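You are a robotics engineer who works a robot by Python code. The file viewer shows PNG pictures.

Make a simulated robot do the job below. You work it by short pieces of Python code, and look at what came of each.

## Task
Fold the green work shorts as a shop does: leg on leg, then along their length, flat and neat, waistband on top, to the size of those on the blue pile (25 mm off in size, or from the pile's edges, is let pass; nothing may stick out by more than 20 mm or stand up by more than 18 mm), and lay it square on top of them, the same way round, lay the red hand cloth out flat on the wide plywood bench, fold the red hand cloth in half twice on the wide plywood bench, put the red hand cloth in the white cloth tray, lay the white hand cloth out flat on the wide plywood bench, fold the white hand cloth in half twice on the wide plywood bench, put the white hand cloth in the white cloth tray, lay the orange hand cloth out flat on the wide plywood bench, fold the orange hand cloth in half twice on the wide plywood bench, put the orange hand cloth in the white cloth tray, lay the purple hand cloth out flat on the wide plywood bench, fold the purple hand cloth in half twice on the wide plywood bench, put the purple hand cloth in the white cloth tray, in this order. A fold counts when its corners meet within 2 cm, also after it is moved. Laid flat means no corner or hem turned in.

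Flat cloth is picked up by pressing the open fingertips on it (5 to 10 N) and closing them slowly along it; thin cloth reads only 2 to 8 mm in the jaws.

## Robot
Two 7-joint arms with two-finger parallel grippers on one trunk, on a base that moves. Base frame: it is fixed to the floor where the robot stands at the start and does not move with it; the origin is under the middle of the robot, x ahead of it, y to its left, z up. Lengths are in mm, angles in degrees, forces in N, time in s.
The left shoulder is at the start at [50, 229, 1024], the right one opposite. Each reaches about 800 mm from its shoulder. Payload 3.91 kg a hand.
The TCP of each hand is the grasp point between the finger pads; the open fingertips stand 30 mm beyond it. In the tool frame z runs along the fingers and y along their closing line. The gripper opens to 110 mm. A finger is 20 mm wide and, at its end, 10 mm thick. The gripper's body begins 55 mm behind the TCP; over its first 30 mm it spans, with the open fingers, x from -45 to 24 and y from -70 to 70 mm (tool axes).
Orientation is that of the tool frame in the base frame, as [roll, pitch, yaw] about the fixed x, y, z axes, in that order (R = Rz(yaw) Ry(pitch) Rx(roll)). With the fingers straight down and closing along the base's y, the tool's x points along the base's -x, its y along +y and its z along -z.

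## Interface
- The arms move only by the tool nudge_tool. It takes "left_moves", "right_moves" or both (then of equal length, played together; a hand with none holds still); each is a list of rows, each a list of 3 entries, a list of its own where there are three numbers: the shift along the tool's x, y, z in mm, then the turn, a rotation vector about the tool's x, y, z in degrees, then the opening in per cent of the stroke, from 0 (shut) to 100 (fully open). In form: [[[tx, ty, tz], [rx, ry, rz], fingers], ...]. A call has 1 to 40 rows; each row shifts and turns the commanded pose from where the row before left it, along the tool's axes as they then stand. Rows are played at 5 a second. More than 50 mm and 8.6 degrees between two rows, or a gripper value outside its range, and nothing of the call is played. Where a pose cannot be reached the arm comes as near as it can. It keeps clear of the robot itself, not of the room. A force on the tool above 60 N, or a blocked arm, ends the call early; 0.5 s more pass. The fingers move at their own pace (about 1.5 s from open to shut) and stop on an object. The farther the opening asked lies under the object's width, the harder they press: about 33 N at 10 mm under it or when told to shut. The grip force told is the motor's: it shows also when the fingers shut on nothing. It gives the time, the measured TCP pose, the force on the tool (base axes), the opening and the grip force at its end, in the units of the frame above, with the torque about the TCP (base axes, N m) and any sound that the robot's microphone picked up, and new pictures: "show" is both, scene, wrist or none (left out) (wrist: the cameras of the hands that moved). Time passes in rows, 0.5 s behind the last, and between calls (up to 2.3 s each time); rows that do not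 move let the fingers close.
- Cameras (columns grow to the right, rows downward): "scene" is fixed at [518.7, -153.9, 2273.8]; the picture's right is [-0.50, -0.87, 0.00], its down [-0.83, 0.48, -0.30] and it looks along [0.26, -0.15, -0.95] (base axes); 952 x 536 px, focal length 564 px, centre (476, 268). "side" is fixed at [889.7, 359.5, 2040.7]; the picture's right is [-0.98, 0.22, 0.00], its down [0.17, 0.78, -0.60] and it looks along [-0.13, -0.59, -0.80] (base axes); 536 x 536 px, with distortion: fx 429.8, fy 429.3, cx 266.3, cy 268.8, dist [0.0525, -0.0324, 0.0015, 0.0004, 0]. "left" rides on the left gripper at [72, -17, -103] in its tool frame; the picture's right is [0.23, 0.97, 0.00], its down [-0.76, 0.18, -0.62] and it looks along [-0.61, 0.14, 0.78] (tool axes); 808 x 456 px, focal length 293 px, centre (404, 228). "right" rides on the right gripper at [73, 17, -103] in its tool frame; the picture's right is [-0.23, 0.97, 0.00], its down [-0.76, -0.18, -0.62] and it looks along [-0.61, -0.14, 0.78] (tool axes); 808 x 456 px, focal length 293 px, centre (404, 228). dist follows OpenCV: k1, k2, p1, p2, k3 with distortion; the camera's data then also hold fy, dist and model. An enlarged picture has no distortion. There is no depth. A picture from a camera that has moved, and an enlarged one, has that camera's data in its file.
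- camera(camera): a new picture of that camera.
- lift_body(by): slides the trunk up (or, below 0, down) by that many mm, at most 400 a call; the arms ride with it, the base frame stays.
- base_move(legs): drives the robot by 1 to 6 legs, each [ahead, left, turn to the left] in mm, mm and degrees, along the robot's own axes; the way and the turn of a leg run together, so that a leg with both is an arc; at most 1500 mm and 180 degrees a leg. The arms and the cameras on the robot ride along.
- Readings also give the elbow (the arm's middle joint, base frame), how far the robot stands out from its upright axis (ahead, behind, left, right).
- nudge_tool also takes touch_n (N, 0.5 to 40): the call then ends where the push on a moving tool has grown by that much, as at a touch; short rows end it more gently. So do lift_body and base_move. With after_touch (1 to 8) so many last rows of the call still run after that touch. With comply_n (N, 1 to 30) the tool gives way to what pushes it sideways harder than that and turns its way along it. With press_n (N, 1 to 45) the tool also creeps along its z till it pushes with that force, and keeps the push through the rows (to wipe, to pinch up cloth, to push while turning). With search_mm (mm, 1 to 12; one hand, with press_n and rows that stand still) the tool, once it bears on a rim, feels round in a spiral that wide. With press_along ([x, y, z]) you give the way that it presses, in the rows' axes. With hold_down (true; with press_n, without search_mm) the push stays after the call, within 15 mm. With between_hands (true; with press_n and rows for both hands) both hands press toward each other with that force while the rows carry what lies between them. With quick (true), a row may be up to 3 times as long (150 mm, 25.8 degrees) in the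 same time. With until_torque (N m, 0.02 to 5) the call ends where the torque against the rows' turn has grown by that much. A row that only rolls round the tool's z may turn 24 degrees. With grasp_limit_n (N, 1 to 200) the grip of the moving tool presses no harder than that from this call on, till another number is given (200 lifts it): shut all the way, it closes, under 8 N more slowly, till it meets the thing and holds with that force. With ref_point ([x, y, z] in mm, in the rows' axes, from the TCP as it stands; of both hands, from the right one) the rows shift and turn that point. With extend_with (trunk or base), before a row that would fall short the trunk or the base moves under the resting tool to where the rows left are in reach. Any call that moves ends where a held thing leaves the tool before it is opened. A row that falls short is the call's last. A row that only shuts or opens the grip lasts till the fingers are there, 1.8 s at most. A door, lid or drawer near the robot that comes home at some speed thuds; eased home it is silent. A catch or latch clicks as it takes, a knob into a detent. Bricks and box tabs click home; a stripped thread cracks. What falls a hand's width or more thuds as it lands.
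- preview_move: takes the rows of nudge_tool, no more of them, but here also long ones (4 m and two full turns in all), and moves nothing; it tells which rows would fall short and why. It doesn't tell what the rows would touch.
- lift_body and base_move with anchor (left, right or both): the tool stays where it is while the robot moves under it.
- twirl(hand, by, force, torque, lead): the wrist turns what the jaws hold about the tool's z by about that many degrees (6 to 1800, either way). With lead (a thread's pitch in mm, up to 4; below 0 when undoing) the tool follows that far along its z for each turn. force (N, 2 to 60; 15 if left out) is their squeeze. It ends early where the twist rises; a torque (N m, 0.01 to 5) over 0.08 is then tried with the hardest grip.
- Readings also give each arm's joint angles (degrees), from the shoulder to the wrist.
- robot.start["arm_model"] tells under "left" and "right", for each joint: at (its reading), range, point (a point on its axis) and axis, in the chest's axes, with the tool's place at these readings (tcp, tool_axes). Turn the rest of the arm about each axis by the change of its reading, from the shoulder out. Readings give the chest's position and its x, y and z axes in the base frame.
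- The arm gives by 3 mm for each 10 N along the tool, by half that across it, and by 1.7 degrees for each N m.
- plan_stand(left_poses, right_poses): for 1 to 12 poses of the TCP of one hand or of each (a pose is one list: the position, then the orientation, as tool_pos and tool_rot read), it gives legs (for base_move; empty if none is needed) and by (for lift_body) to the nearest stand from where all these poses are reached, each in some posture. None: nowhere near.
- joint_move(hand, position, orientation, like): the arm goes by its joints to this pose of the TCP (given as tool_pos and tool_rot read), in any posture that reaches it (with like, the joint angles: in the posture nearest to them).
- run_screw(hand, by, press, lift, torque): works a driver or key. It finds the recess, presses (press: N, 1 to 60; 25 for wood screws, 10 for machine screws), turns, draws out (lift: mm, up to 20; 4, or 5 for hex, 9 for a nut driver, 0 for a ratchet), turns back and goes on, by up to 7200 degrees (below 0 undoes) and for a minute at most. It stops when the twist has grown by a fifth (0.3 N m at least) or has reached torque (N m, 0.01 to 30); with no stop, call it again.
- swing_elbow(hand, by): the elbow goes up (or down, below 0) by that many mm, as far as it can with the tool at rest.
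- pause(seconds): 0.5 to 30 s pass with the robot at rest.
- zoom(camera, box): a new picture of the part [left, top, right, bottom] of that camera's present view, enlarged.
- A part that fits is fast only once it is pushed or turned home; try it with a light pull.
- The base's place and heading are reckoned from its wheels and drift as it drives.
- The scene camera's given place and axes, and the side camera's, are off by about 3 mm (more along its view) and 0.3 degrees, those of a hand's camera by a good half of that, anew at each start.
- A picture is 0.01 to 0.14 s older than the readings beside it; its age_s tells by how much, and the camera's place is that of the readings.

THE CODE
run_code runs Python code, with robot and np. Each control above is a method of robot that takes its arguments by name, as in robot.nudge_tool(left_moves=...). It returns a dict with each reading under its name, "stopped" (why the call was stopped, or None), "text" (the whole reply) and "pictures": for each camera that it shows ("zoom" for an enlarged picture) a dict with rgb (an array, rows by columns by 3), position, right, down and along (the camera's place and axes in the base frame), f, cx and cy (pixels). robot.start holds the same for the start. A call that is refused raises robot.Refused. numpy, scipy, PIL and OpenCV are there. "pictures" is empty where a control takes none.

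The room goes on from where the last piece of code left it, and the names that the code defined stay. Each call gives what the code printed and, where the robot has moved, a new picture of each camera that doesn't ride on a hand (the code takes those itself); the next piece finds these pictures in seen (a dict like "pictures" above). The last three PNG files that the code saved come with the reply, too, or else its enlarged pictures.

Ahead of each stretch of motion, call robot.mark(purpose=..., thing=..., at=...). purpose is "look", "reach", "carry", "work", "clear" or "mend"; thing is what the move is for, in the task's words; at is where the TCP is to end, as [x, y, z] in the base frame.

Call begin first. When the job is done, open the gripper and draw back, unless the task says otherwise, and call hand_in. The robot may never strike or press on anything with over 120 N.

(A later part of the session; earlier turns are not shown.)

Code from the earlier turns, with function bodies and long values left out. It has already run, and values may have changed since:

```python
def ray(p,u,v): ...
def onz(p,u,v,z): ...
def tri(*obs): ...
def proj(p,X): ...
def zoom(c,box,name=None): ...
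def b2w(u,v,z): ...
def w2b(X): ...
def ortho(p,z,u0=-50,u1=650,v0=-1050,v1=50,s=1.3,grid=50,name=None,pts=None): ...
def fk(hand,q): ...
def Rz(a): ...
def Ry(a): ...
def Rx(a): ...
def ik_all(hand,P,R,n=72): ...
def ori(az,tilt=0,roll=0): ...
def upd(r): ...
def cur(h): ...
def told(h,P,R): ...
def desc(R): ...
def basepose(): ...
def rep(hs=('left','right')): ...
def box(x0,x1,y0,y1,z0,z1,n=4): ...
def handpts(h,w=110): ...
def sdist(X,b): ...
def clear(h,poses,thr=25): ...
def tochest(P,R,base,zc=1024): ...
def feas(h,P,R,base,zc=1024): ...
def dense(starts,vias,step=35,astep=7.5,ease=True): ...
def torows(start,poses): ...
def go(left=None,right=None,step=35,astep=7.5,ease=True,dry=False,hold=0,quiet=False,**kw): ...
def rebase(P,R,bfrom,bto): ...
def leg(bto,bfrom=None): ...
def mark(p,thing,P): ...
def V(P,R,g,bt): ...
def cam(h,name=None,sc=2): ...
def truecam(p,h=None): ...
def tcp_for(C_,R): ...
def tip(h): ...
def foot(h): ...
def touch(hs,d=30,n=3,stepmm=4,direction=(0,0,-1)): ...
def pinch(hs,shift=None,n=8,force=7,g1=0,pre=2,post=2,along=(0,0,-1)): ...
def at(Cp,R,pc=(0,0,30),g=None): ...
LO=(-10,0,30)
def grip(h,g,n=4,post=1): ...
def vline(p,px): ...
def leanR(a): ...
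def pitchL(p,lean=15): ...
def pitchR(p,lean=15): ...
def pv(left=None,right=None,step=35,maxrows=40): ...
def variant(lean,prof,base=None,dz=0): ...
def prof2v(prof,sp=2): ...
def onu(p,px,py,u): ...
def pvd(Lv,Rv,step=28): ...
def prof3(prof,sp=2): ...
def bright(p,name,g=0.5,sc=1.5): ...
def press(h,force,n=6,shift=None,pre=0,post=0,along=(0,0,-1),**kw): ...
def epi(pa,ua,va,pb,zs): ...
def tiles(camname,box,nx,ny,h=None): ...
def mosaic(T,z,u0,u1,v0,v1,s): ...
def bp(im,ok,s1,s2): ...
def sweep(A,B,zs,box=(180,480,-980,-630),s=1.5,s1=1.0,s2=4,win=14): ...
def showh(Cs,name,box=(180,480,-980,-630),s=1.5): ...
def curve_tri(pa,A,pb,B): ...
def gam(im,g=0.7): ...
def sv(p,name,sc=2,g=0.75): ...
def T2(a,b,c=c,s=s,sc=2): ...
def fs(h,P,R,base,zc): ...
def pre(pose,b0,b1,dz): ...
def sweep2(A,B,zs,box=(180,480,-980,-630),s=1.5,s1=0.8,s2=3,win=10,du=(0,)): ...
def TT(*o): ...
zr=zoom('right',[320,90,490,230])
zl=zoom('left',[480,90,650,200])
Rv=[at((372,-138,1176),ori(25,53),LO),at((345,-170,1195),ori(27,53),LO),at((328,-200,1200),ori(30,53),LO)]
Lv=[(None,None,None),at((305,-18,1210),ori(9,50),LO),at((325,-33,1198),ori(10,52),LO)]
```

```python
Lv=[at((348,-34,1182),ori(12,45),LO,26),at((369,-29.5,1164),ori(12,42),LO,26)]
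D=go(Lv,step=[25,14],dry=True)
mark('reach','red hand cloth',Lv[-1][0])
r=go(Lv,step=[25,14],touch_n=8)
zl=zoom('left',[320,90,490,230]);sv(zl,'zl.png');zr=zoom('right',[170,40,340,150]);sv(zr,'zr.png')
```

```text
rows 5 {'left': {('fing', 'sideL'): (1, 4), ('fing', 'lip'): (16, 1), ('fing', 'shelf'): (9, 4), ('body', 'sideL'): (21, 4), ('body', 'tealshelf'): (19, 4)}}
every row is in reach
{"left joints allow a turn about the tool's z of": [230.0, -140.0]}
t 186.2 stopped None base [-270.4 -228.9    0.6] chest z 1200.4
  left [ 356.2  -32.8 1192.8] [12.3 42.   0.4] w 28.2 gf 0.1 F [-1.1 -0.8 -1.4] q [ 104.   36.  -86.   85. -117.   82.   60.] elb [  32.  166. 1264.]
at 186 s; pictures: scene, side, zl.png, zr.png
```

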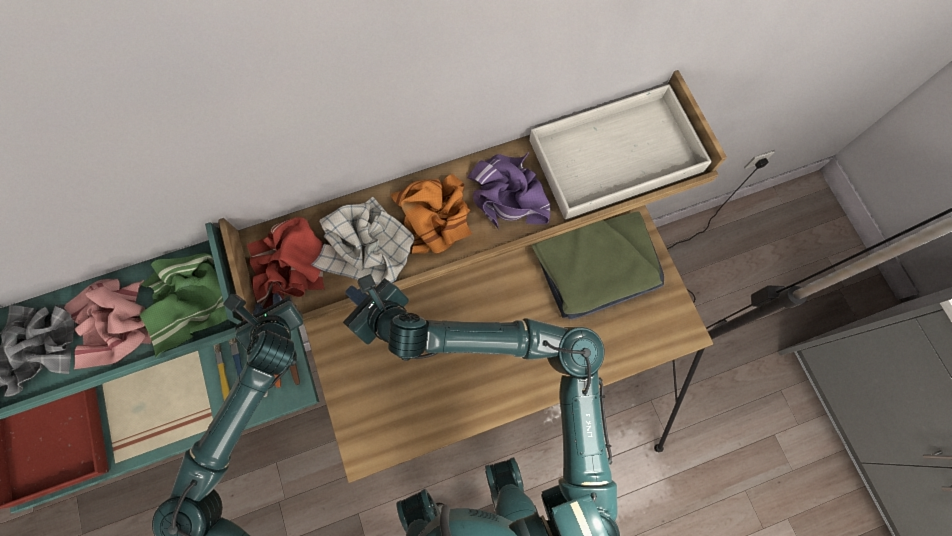

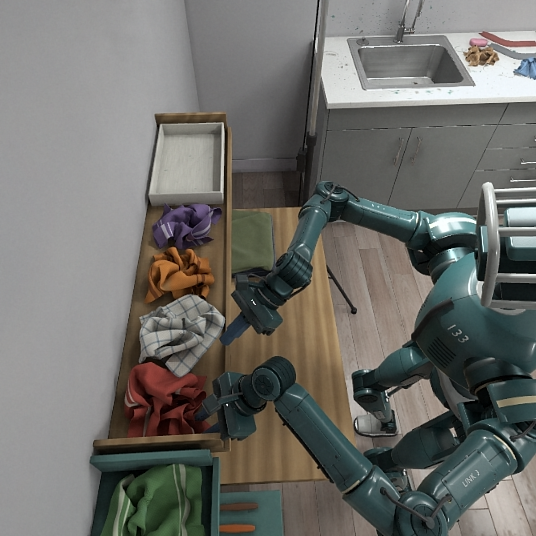

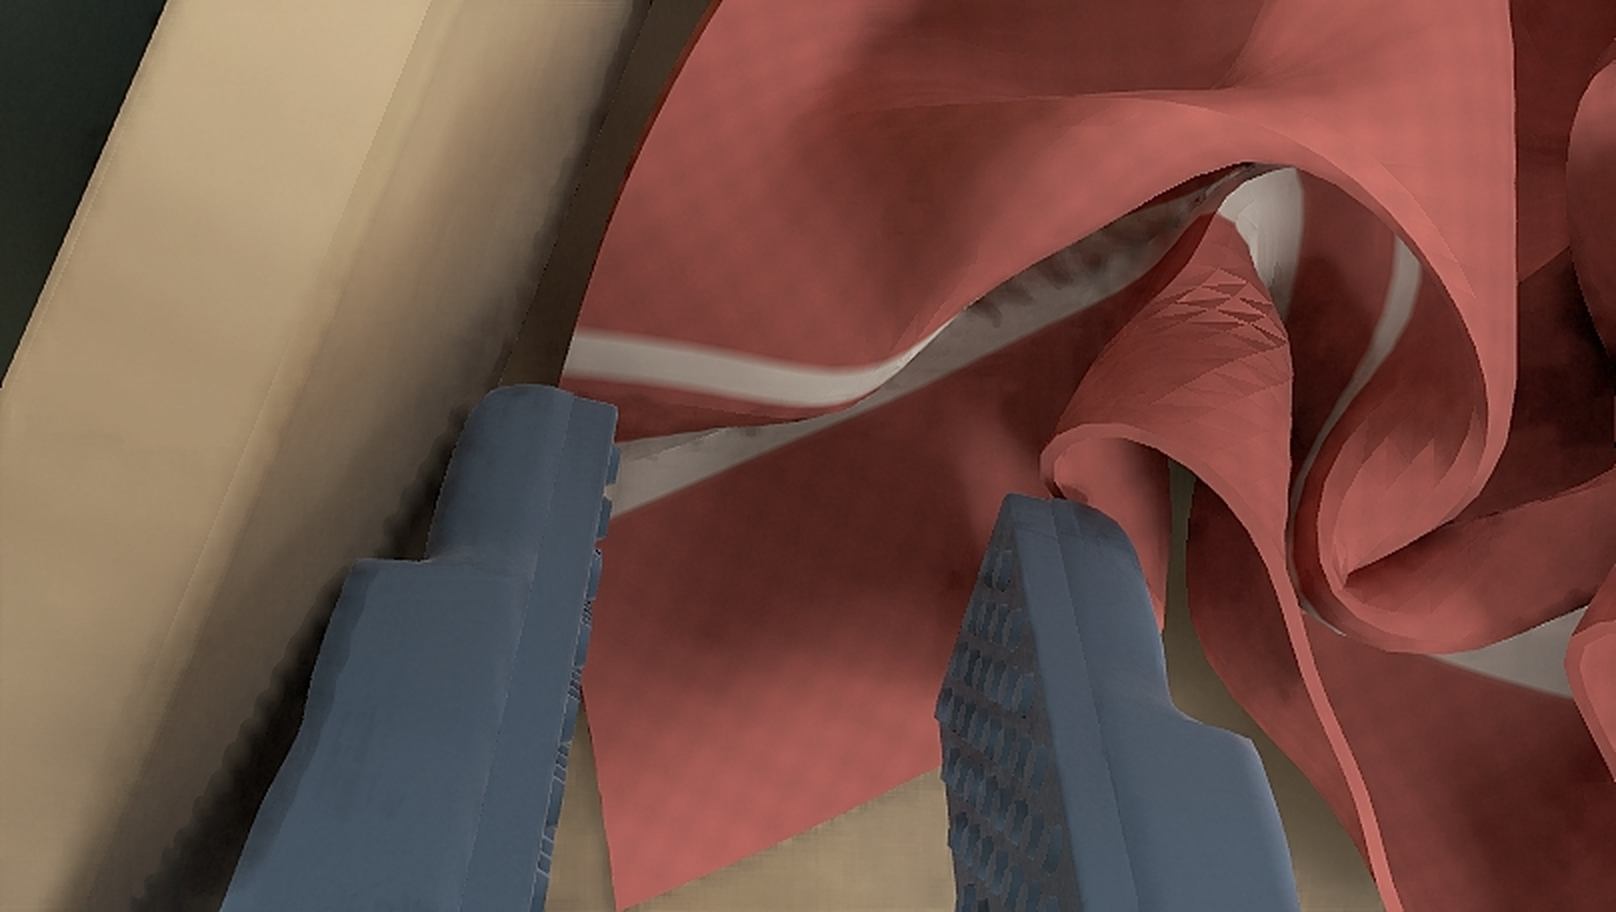

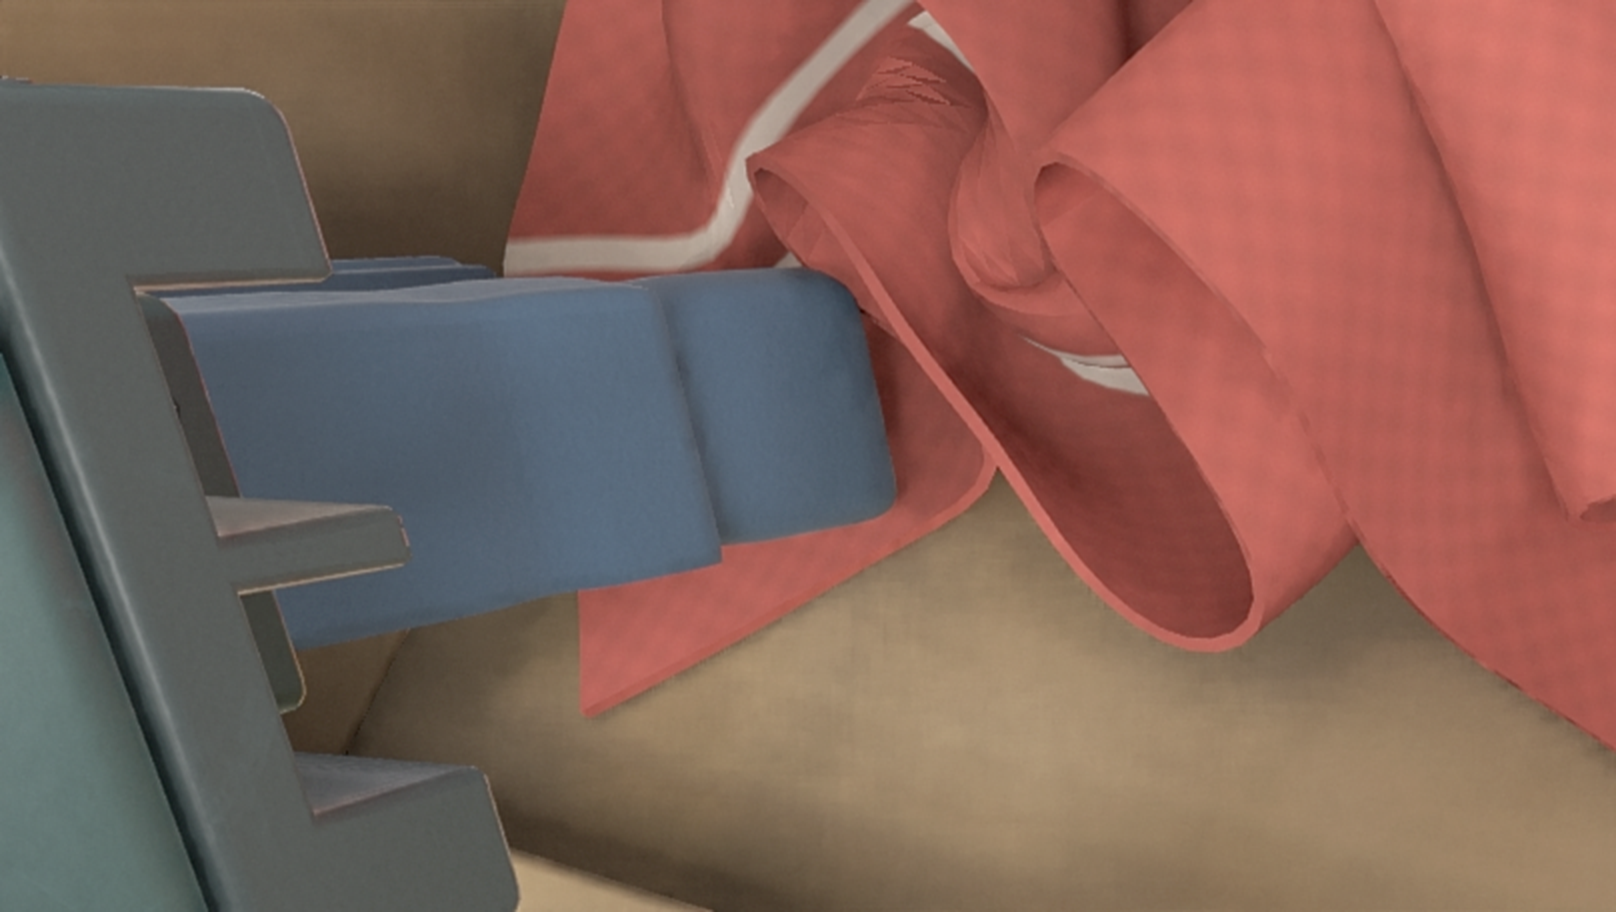

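```python
r=pinch('left',shift=[0,-1,0],n=8,force=7,pre=3,post=2)
zl=zoom('left',[320,90,490,230]);sv(zl,'zl.png');zr=zoom('right',[170,40,340,150]);sv(zr,'zr.png')
```

```text
{'left_mean force': [-1.38, 0.76, 6.78], 'right_mean force': [-0.06, 0.11, 0.44], "left joints allow a turn about the tool's z of": [240.0, -140.0]}
t 194.8 stopped None base [-270.3 -228.8    0.6] chest z 1200.6
  left [ 355.5  -32.9 1189.9] [12.2 42.5  0.3] w 4.0 gf 3.8 F [-1.5  0.4  6.8] q [ 103.   36.  -86.   85. -117.   82.   61.] elb [  32.  169. 1262.]
at 195 s; pictures: scene, side, zl.png, zr.png
```

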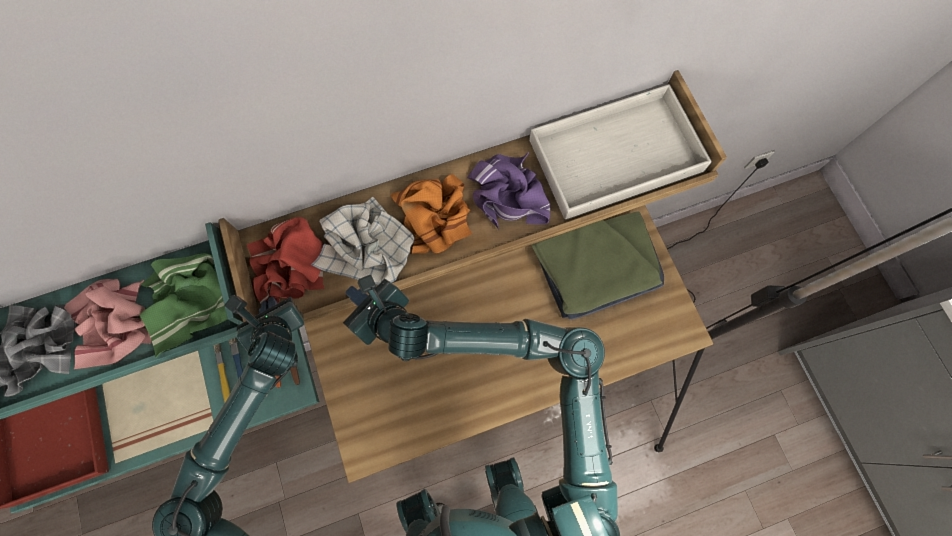

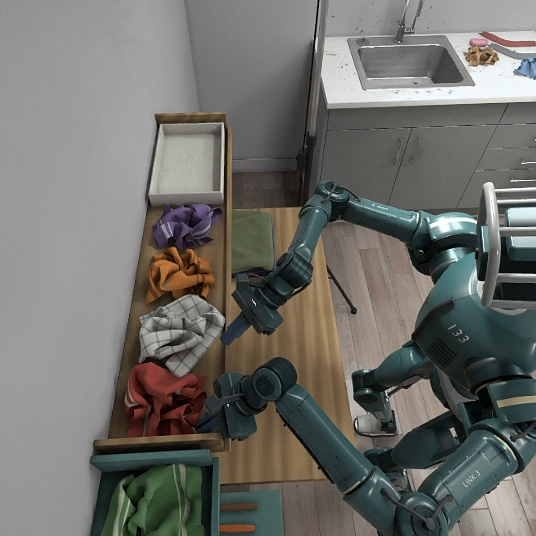

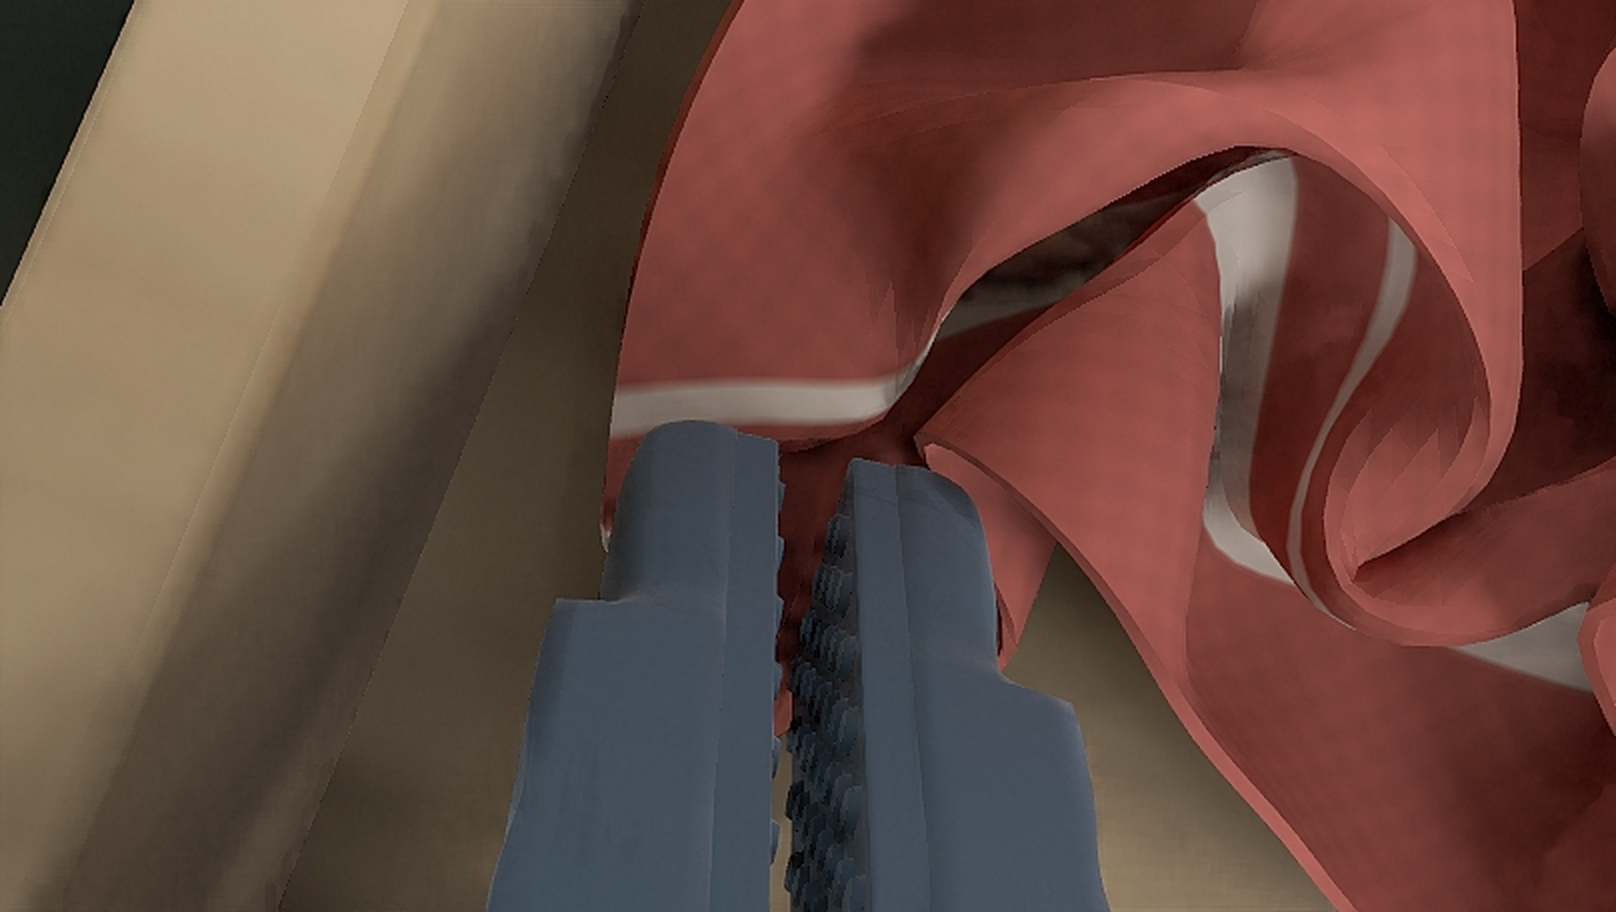

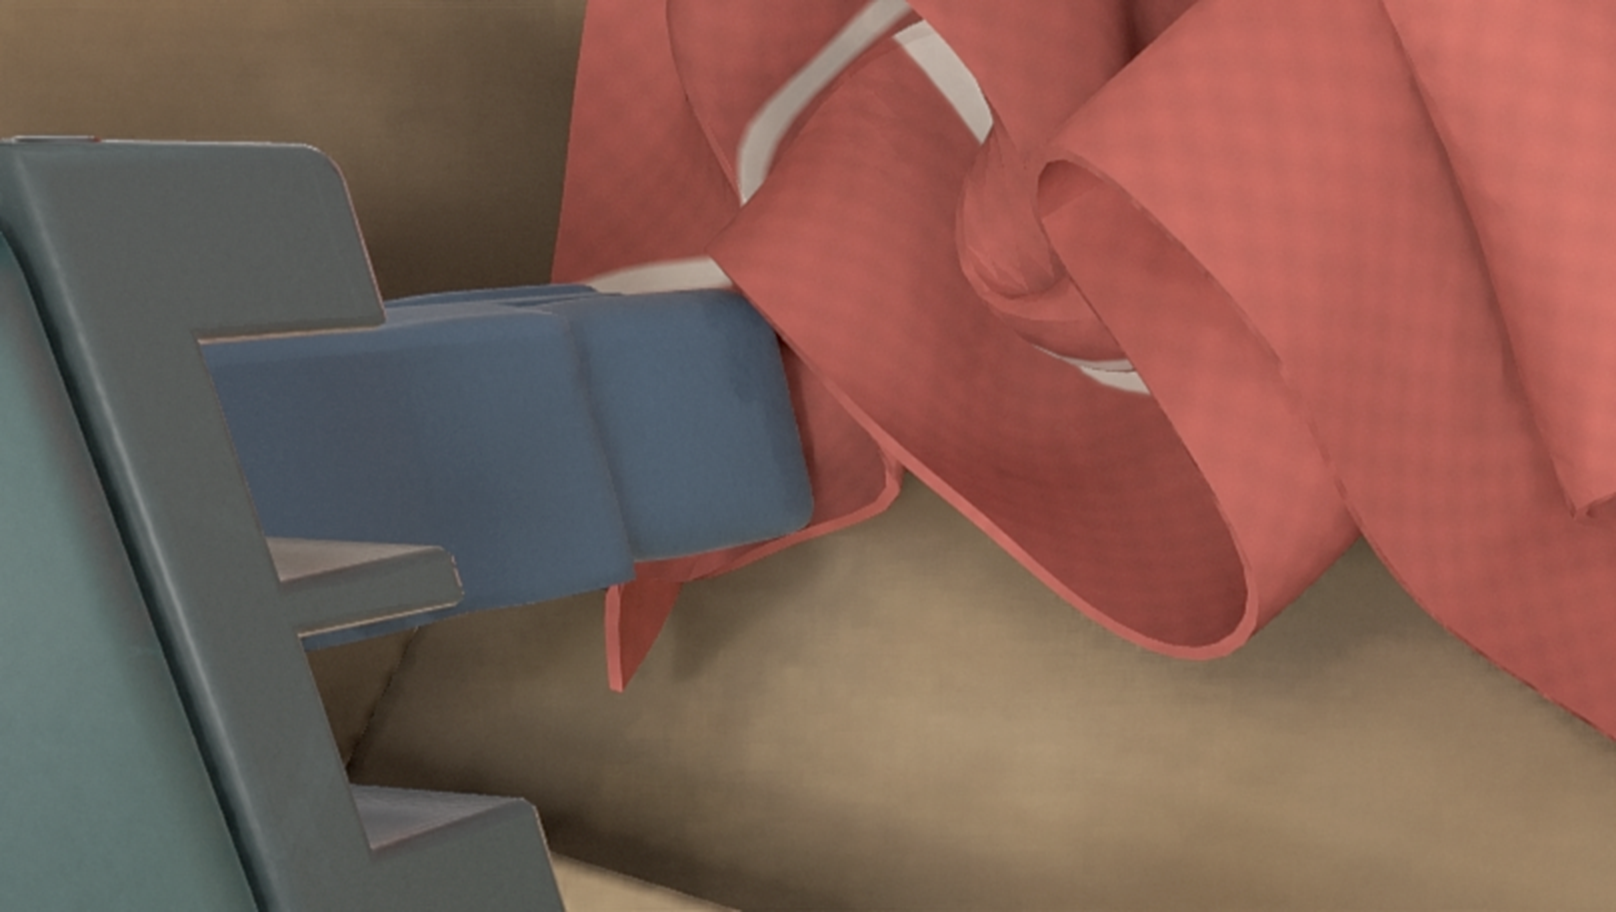

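```python
print(r['text'][:900])
r=upd(robot.nudge_tool(left_moves=[[[0,0,-0.3],[0,0,0],0]]*2));rep(['left'])
zl=zoom('left',[320,90,490,230]);sv(zl,'zl.png');zr=zoom('right',[170,40,340,150]);sv(zr,'zr.png')
```

```text
time: 194.8
left_tool_pos: [941.0, 86.3, 1189.9]
left_tool_rot: [-179.7, -42.5, 1.9]
left_contact_force: [-1.4, 0.7, 6.8]
left_mean force: [-1.38, 0.76, 6.78]
left_torque: [0.11, -0.36, 0.03]
left_gripper_width: 4.0
left_grasp_force: 3.8
left_joint angles: [103.2, 35.9, -86.1, 85.3, -117.4, 81.7, 61.0]
left_elbow: [652.0, 326.0, 1262.0]
right_tool_pos: [864.9, -83.6, 1224.7]
right_tool_rot: [179.5, -52.2, 20.3]
right_contact_force: [-0.2, 0.3, 0.4]
right_mean force: [-0.06, 0.11, 0.44]
right_torque: [-0.01, 0.03, 0.0]
right_gripper_width: 0.0
right_grasp_force: 26.1
right_joint angles: [102.3, 19.9, -80.8, 88.7, -114.2, 64.7, 45.7]
right_elbow: [568.9, -381.1, 1266.9]
left joints allow a turn about the tool's z of: [240.0, -140.0]
trunk travel left (down, up): [-420.0, 83.0]
robot x, y, heading: [286.3, -13.5, -9.3]
stands out: [660.0, 300.0, 460.0, 380.0]
chest position: [284.3, -13.1, 
t 195.8 stopped None base [-270.3 -228.9    0.6] chest z 1200.6
  left [ 355.2  -33.  1189.9] [11.8 42.5  0. ] w 2.0 gf 33.3 F [ 0.3 -1.5  6.8] q [ 103.   36.  -86.   86. -117.   82.   61.] elb [  31.  170. 1261.]
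at 196 s; pictures: scene, side, zl.png, zr.png
```

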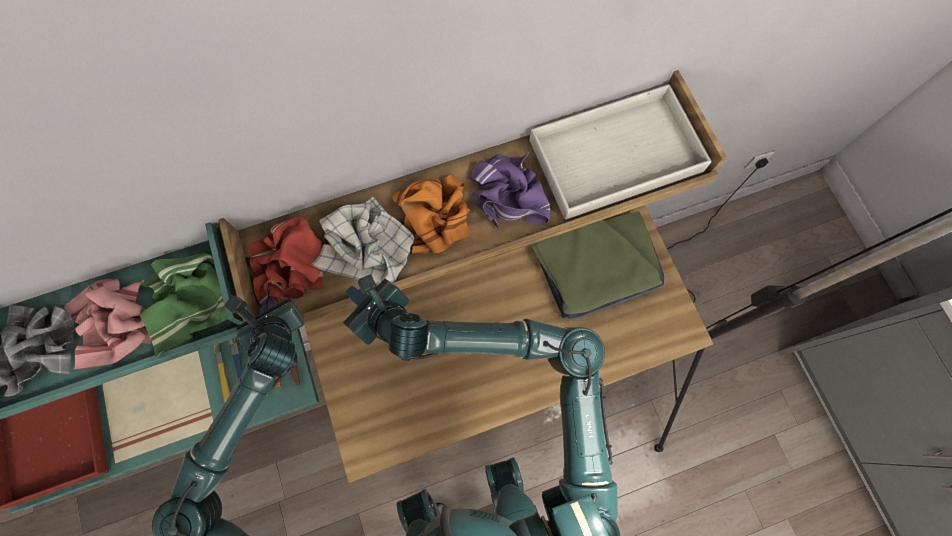

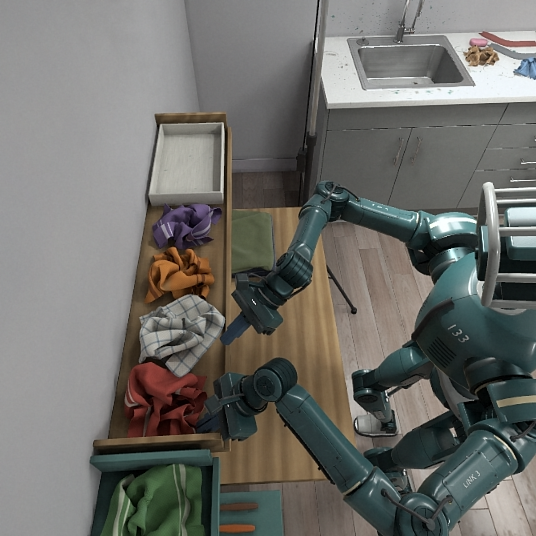

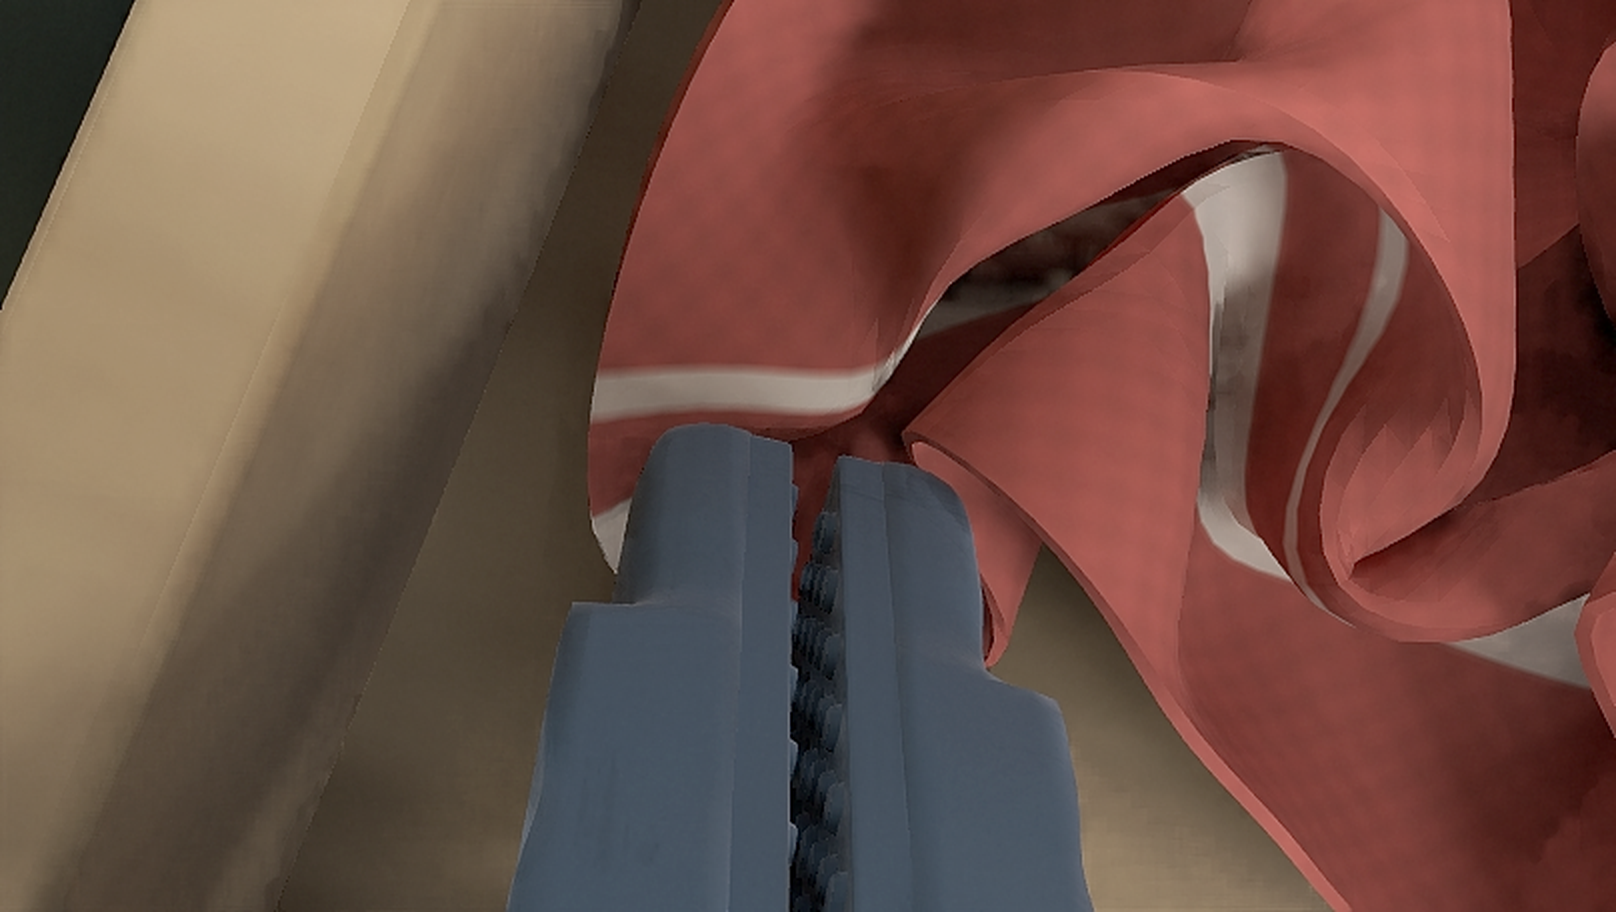

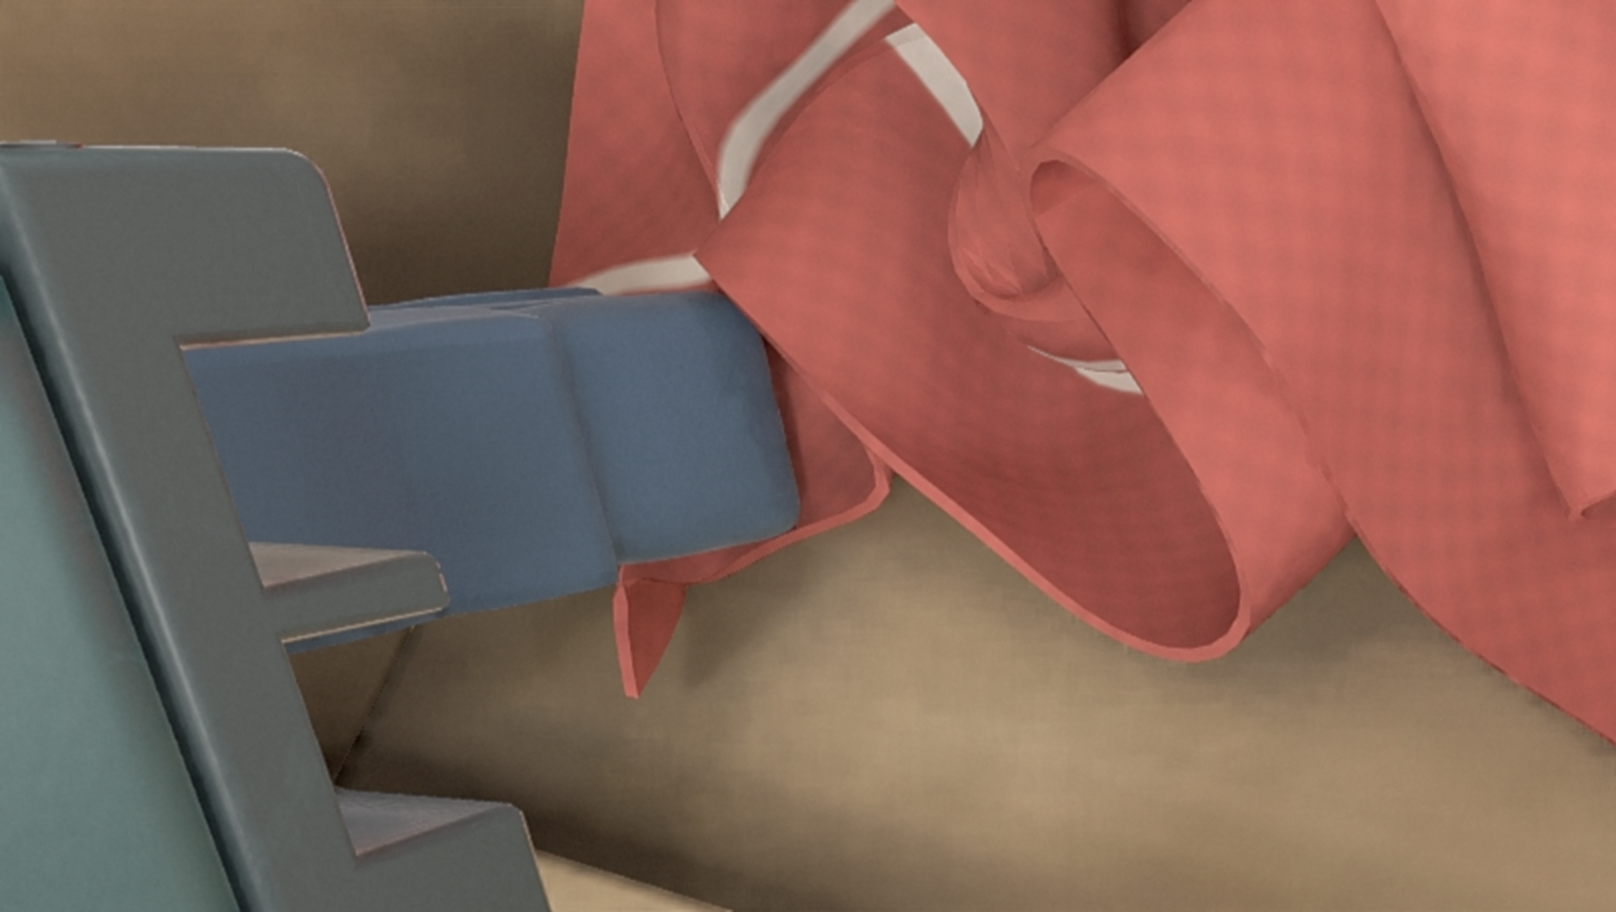

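```python
Lv=[at((360,-32,1182),ori(10,43),LO),at((315,-28,1212),ori(0,46),LO),at((262,-12,1228),ori(-15,48),LO)]
Rv=[(None,None,10),at((333,-190,1200),ori(28,48),LO,22),at((350,-160,1200),ori(25,42),LO,27)]
D=go(Lv,Rv,step=[12,25,25],dry=True)
mark('carry','red hand cloth',Lv[-1][0])
r=go(Lv,Rv,step=[12,25,25])
pr=cam('right','r.png');pl=cam('left','l.png')
```

```text
rows 8 {'left': {('fing', 'shelf'): (9, 0), ('fing', 'sideL'): (16, 0), ('body', 'sideL'): (23, 0), ('body', 'tealshelf'): (20, 0)}, 'right': {}}
every row is in reach
{"left joints allow a turn about the tool's z of": [210.0, -130.0], "right joints allow a turn about the tool's z of": [150.0, -210.0]}
t 198.0 stopped None base [-270.4 -228.9    0.6] chest z 1200.7
  left [ 247.9   -8.5 1250.7] [-15.   47.5  -0.3] w 1.9 gf 33.1 F [-0.6 -0.5 -1.6] q [ 106.   59.  -75.  110. -101.   76.   38.] elb [ -55.  257. 1253.]
  right [ 339.5 -165.2 1228.3] [25.5 42.   0.3] w 30.0 gf 0.0 F [-0.3  0.   0.4] q [ 105.    4.  -81.   65. -106.   72.   39.] elb [  79. -458. 1286.]
at 198 s; pictures: scene, side, r.png, l.png
```

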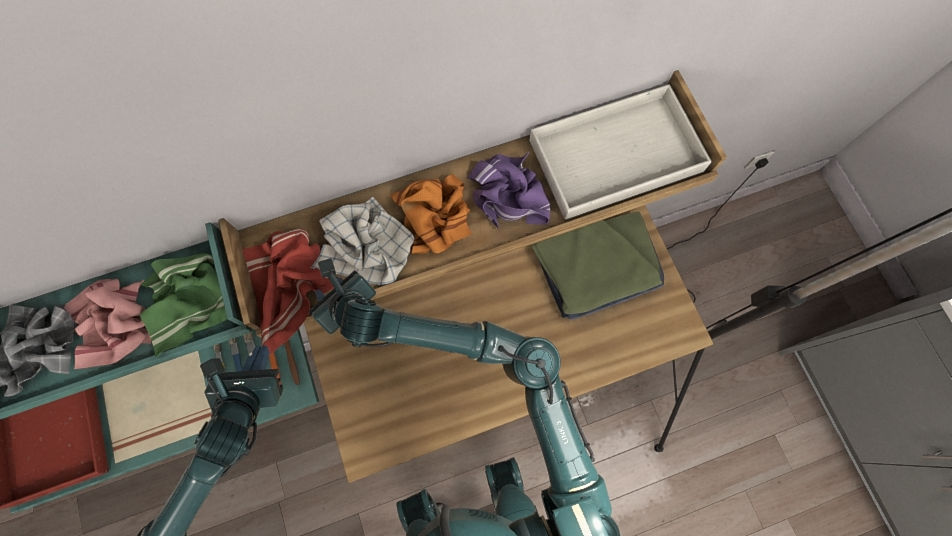

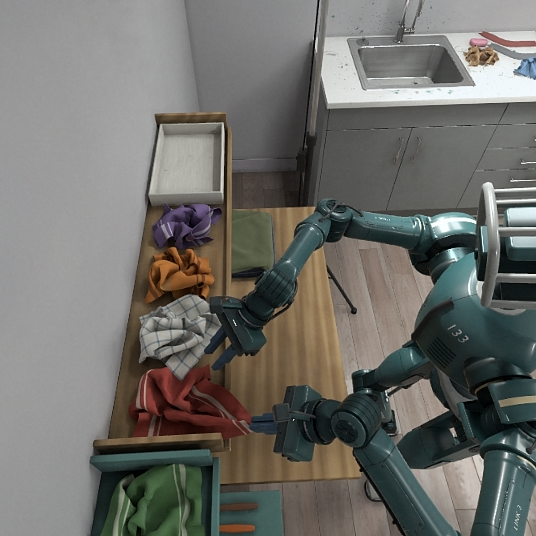

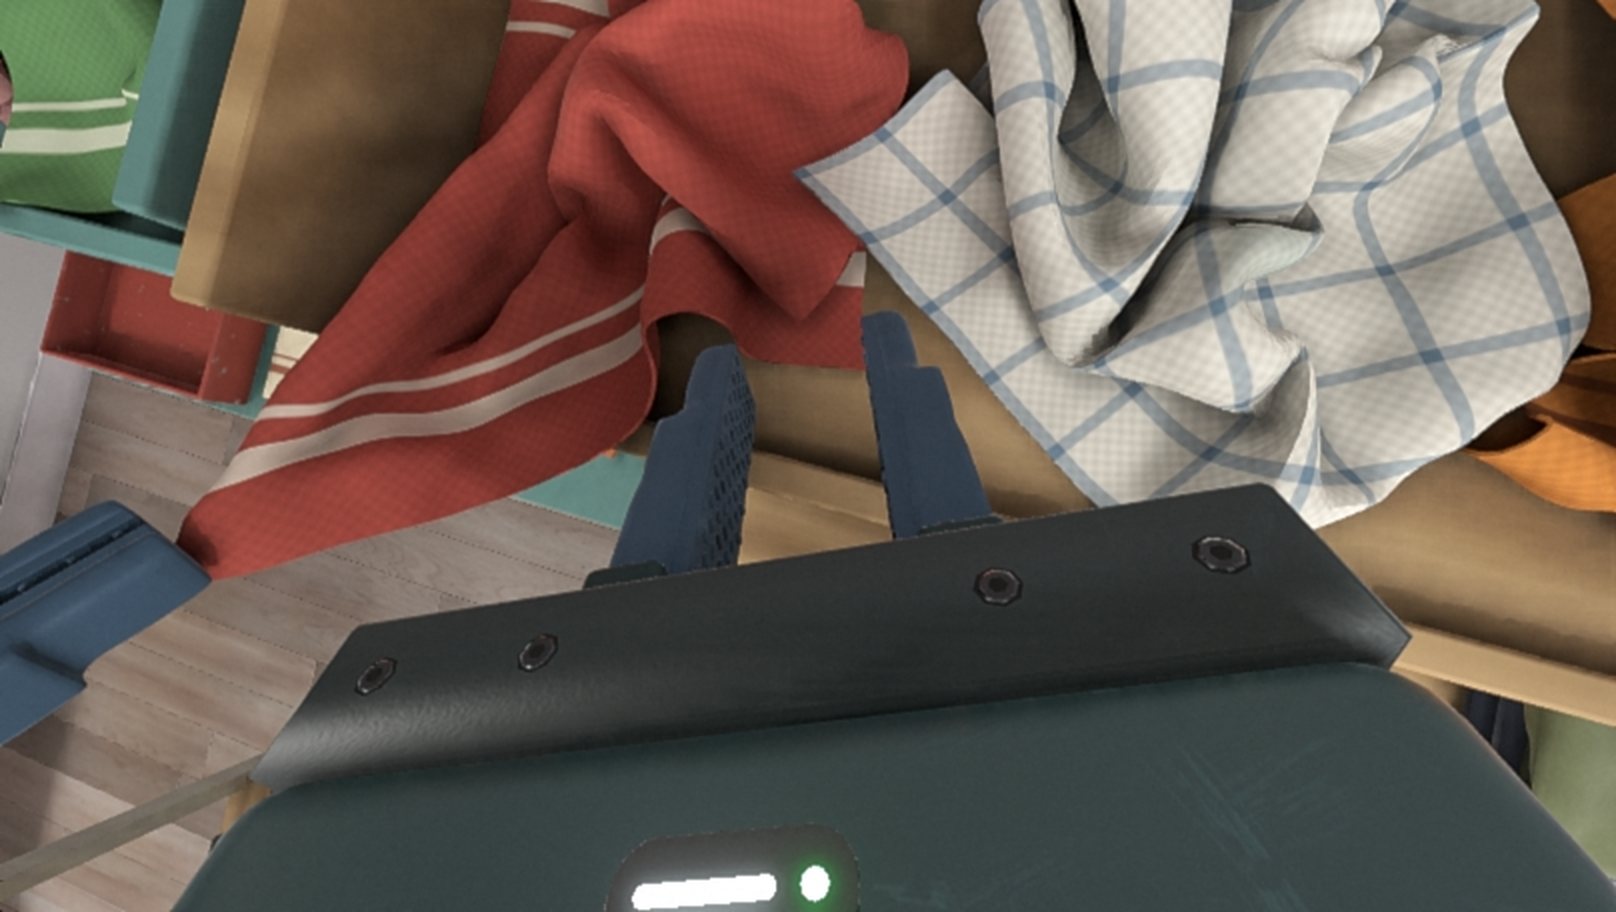

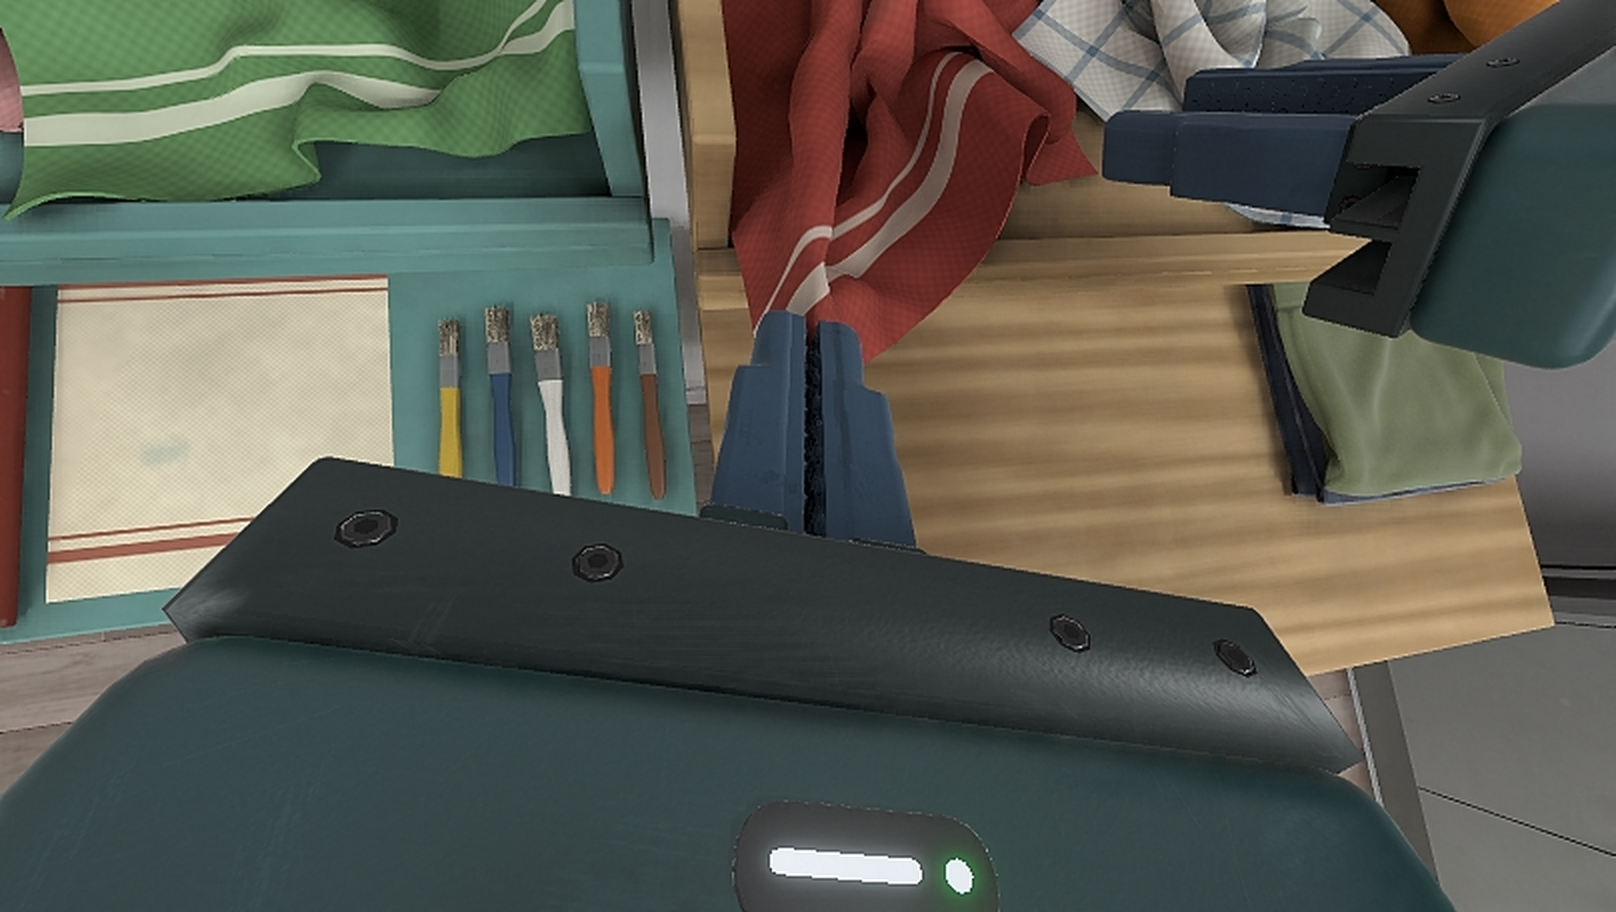

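```python
tr=truecam(pr,'right');tl=truecam(pl,'left')
zr=zoom('right',[320,110,460,200]);zl=zoom('left',[490,30,590,110]);sv(zr,'zr.png');sv(zl,'zl.png',1.5)
ortho(truecam(zr,'right'),1161,330,420,-170,-60,9,10,'a.png');
```

```text
at 198 s; pictures: zr.png, zl.png, a.png
```

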